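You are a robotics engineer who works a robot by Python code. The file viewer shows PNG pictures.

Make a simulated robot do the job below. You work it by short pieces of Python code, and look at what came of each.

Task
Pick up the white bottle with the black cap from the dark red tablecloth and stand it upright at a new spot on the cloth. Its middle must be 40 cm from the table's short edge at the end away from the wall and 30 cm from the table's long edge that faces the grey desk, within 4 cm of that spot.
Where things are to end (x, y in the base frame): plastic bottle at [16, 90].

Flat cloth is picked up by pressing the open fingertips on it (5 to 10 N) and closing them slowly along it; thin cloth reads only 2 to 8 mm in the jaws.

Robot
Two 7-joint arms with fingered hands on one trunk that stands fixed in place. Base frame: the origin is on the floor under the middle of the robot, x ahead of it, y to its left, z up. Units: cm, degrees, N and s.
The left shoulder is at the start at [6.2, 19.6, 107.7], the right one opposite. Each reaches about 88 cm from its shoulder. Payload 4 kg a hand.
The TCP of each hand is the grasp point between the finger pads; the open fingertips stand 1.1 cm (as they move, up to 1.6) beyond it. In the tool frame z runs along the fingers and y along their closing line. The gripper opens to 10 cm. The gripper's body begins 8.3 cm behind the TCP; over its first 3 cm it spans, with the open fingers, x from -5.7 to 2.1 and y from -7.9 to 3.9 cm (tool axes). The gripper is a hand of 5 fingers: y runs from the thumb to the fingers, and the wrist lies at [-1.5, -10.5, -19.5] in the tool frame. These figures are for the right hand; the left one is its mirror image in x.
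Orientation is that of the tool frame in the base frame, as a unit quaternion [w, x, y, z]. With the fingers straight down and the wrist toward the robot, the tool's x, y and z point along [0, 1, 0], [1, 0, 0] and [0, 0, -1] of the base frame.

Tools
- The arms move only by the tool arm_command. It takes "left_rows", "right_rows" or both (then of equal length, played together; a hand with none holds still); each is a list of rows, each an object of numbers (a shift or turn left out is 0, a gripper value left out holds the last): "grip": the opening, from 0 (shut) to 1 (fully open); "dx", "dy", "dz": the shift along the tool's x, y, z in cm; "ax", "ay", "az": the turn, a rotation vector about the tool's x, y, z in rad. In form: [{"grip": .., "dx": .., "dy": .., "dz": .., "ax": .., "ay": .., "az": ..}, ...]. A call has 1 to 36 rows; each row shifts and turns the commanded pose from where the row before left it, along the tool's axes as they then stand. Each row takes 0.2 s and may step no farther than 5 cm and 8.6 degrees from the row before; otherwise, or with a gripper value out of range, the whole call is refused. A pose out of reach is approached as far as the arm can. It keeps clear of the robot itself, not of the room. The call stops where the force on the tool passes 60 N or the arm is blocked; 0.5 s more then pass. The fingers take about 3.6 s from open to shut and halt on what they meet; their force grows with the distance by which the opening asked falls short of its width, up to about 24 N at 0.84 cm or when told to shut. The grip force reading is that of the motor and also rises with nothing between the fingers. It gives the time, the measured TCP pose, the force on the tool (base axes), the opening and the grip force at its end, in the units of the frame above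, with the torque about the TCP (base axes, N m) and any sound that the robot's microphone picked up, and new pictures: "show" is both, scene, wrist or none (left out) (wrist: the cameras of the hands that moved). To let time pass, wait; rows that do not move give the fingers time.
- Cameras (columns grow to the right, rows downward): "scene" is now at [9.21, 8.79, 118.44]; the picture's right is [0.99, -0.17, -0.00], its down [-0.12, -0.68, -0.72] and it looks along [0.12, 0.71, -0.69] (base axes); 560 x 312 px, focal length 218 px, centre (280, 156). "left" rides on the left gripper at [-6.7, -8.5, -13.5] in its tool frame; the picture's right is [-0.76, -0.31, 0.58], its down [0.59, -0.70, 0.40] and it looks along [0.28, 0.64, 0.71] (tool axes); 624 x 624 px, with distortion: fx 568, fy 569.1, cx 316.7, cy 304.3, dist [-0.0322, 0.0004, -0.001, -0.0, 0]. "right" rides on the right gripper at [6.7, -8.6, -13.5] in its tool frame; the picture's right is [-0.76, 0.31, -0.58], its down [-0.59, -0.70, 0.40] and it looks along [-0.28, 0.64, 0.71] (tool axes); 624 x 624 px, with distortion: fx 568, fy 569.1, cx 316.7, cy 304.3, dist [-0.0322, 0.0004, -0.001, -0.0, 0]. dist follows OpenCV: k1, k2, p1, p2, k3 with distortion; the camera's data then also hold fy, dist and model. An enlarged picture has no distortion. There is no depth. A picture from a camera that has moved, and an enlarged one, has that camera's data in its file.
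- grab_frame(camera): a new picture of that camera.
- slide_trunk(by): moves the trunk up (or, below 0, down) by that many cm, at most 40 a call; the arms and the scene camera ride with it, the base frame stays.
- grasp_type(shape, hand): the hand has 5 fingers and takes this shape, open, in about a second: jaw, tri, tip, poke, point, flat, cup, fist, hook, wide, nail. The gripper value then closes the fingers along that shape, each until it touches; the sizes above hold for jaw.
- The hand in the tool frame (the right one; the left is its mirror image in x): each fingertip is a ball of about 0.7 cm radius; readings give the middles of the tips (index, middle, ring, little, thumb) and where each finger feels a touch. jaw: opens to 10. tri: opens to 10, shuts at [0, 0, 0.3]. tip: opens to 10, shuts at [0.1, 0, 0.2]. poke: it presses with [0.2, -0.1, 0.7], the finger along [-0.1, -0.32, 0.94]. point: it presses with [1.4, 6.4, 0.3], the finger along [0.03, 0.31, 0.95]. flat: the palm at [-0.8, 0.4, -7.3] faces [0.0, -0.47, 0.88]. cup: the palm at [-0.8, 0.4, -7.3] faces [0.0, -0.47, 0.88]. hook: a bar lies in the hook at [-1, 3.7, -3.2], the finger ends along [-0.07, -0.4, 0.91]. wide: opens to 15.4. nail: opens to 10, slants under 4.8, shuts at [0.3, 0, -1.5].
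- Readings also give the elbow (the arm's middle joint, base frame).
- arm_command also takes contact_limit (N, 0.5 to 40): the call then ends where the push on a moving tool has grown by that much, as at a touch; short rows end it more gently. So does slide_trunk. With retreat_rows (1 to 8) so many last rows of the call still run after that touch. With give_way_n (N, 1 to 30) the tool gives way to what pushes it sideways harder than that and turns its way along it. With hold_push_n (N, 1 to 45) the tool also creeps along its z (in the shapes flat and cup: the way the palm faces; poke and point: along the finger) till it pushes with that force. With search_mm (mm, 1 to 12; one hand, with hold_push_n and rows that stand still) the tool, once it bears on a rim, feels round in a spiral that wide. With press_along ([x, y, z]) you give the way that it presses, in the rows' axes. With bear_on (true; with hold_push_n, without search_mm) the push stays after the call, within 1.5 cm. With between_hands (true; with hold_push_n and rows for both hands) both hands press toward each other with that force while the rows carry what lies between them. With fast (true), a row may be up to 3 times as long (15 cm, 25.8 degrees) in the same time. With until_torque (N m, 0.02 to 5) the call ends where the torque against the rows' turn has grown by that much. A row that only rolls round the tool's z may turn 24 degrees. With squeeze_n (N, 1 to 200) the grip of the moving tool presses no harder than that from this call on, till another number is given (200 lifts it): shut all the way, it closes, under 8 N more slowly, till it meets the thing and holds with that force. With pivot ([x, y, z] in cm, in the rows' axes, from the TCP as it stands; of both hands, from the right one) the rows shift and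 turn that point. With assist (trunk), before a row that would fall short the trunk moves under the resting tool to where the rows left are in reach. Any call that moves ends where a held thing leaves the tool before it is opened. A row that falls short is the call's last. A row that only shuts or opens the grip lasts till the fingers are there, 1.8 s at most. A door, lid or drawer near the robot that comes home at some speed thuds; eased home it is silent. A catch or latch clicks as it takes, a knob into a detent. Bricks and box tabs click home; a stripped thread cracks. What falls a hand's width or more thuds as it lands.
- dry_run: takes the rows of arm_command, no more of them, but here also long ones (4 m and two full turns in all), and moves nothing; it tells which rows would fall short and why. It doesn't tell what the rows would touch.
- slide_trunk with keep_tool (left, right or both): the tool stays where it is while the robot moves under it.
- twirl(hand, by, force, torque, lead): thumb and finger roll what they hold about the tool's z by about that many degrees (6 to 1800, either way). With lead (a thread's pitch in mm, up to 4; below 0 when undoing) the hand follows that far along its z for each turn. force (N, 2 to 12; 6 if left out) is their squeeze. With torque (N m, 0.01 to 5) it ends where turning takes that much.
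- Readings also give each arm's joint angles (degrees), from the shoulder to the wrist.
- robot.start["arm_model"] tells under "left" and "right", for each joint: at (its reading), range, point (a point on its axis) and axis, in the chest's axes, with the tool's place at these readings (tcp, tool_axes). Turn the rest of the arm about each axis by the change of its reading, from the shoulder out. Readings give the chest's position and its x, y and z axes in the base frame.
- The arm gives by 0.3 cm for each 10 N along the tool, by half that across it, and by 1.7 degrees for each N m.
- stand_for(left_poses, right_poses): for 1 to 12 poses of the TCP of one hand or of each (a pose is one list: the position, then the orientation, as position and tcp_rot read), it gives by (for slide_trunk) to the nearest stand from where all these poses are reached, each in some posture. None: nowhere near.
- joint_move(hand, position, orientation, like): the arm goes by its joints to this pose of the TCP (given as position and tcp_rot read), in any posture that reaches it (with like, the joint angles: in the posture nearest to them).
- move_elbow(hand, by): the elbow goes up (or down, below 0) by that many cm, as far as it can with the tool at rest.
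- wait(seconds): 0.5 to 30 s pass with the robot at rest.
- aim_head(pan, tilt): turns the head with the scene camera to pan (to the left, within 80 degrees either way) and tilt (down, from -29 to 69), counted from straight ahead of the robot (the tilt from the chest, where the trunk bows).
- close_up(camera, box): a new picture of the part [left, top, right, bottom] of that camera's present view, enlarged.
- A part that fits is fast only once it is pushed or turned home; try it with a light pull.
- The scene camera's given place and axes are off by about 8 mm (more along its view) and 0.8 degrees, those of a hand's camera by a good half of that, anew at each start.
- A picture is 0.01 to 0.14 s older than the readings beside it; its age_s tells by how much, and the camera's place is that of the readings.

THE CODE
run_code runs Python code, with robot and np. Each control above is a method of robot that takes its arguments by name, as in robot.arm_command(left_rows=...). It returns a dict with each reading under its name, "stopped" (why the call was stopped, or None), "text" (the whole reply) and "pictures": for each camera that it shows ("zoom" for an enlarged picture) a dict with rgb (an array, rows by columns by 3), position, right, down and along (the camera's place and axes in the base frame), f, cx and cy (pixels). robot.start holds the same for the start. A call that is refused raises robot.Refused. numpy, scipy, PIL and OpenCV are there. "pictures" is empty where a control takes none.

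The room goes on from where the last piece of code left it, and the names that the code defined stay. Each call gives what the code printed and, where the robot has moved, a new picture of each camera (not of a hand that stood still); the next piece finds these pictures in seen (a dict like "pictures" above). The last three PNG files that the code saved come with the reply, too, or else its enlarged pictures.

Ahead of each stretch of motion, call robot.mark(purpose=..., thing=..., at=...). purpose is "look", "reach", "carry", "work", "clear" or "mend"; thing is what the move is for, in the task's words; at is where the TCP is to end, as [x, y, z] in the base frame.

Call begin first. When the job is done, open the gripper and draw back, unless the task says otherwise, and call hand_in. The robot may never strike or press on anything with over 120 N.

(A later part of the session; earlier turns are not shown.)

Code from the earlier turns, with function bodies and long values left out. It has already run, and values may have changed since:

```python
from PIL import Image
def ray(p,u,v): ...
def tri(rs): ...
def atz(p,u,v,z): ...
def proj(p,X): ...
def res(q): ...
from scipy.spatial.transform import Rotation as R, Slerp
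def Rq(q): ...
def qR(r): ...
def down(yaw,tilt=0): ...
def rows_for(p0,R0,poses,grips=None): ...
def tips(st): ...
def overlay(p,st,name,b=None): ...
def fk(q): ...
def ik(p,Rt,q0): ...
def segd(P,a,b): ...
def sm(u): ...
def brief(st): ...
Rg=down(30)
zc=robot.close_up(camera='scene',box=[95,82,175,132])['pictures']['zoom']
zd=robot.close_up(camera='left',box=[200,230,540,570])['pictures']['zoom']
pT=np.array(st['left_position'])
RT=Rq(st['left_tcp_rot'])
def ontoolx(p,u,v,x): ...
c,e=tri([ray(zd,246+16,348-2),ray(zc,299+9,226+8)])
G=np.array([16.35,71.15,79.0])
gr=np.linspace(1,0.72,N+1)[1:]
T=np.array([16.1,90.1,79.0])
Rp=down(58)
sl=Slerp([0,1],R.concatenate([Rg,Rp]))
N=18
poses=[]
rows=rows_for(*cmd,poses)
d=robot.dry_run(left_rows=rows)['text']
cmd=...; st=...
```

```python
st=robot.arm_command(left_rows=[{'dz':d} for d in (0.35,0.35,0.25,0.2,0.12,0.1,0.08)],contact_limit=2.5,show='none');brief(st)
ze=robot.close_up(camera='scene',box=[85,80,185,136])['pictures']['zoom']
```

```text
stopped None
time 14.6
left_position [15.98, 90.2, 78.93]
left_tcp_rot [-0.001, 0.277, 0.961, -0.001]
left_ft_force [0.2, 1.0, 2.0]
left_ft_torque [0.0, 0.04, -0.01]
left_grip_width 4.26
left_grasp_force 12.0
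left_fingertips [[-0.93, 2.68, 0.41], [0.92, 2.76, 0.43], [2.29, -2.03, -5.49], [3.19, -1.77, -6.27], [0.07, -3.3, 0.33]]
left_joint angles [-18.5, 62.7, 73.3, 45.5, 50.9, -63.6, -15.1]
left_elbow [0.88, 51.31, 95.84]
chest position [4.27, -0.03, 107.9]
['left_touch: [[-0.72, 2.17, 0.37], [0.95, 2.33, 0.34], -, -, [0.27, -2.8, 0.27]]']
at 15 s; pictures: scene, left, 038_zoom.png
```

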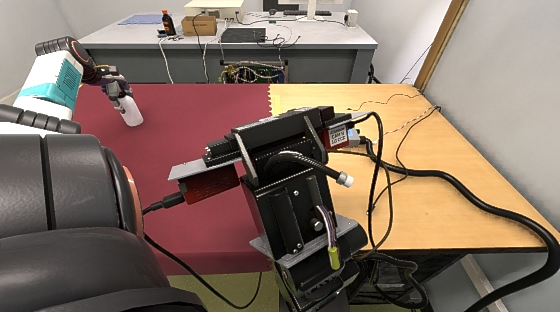

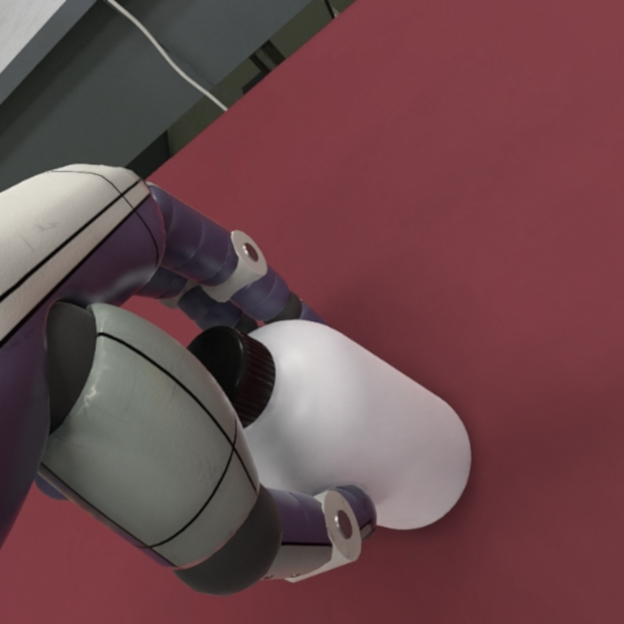

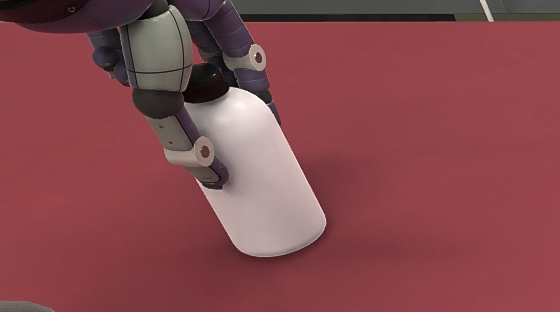

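```python
pa=np.array([16.1,90.1,78.75]);E=np.array([13.0,75.0,92.0]);N=15;poses=[]
sl=Slerp([0,1],R.concatenate([Rp,down(50)]))
for i in range(1,N+1):
    u=i/N;h=sm((u-0.38)/0.62)
    poses.append((np.r_[pa[:2]+(E[:2]-pa[:2])*h,pa[2]+(E[2]-pa[2])*sm(u/0.72)],sl(h)))
rows=rows_for(pa,Rp,poses,np.minimum(1,0.75+0.05*np.arange(1,N+1)))
d=robot.dry_run(left_rows=rows)['text'];print(d)
if 'every row is in reach' in d:
    robot.mark(purpose='clear',thing='white bottle with the black cap',at=E.tolist())
    st=robot.arm_command(left_rows=[{'grip':0.75}],show='none');brief(st)
    if st['left_grip_width']>6.5:
        st=robot.arm_command(left_rows=rows,show='both');brief(st)
        zf=robot.close_up(camera='scene',box=[85,80,185,136])['pictures']['zoom']
```

```text
every row is in reach
left fingertips at the last pose, as now bent (base frame): [[15.3, 76.5, 91.7], [13.9, 77.7, 91.7], [9.8, 75.0, 97.6], [9.3, 75.8, 98.4], [10.7, 72.6, 91.8]]
stopped None
time 16.5
left_position [15.95, 90.06, 78.85]
left_tcp_rot [-0.001, 0.277, 0.961, -0.002]
left_ft_force [-0.6, 0.5, -0.2]
left_ft_torque [0.02, 0.01, -0.02]
left_grip_width 7.5
left_grasp_force 0.0
left_fingertips [[-0.9, 4.37, 0.31], [0.83, 4.37, 0.45], [2.37, -1.55, -4.07], [3.32, -1.57, -4.95], [0.11, -4.62, 0.34]]
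left_joint angles [-18.5, 62.6, 73.3, 45.5, 50.9, -63.6, -15.2]
left_elbow [1.4, 51.43, 95.52]
chest position [4.28, -0.01, 107.9]
['left_mean force: [0.12, 0.11, 0.55]', 'right_mean force: [0.09, -0.16, 0.06]']
stopped None
time 19.9
left_position [13.03, 74.85, 92.15]
left_tcp_rot [0.0, 0.339, 0.941, 0.0]
left_ft_force [0.7, 0.2, -0.3]
left_ft_torque [-0.03, 0.0, -0.01]
left_grip_width 9.99
left_grasp_force 0.1
left_fingertips [[-0.92, 5.53, -0.07], [0.84, 5.66, 0.36], [2.41, -1.61, -3.95], [3.32, -1.57, -4.95], [-0.05, -5.75, 0.27]]
left_joint angles [-29.0, 47.0, 95.4, 96.7, 52.5, -97.2, -3.6]
left_elbow [-6.92, 46.71, 91.07]
chest position [4.35, -0.21, 108.03]
[]
at 20 s; pictures: scene, left, 043_zoom.png
```

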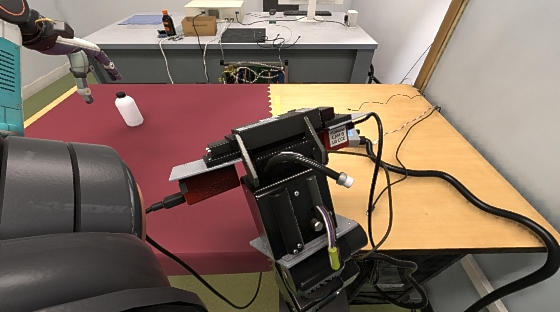

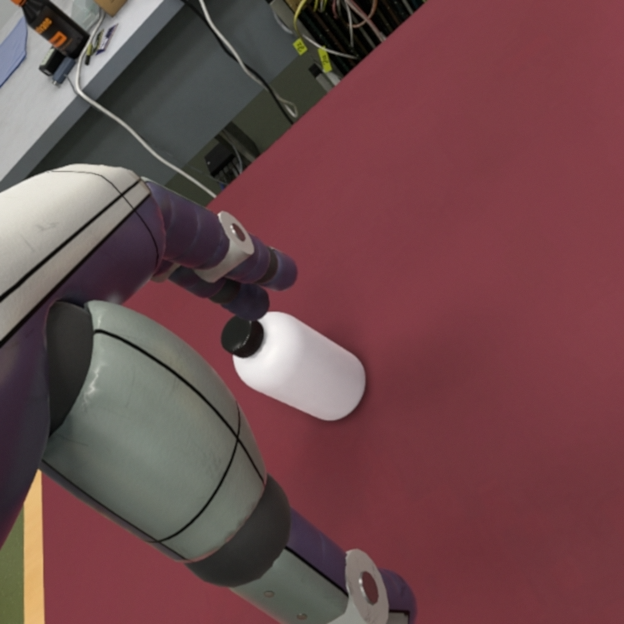

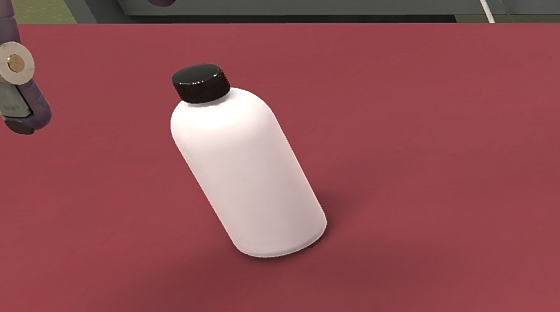

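```python
L2=st['pictures']['left']
c=atz(L2,236,334,83.6);print('cap (hand camera)',c,'cap (scene)',atz(zf,197,74,83.9))
for nm,a,b in [('long',(210,204),(424,2)),('short',(24,490),(24,620))]:
    A=atz(L2,*a,72.5)[:2];Bq=atz(L2,*b,72.5)[:2];d=(Bq-A)/np.linalg.norm(Bq-A);v=c[:2]-A
    print(nm,A,Bq,abs(d[0]*v[1]-d[1]*v[0]))
```

```text
cap (hand camera) [15.59893318 90.02820752 83.6       ] cap (scene) [15.74695586 90.86775209 83.9       ]
long [ 29.8437564  116.07426517] [53.18912404 98.03111704] 29.31937361629807
short [ -6.1167875  124.74603361] [-14.56915849 114.13751639] 38.618250727043545
at 20 s; pictures: none, as the robot has not moved
```

Request:
hand_in()

```text
Handed in.
```

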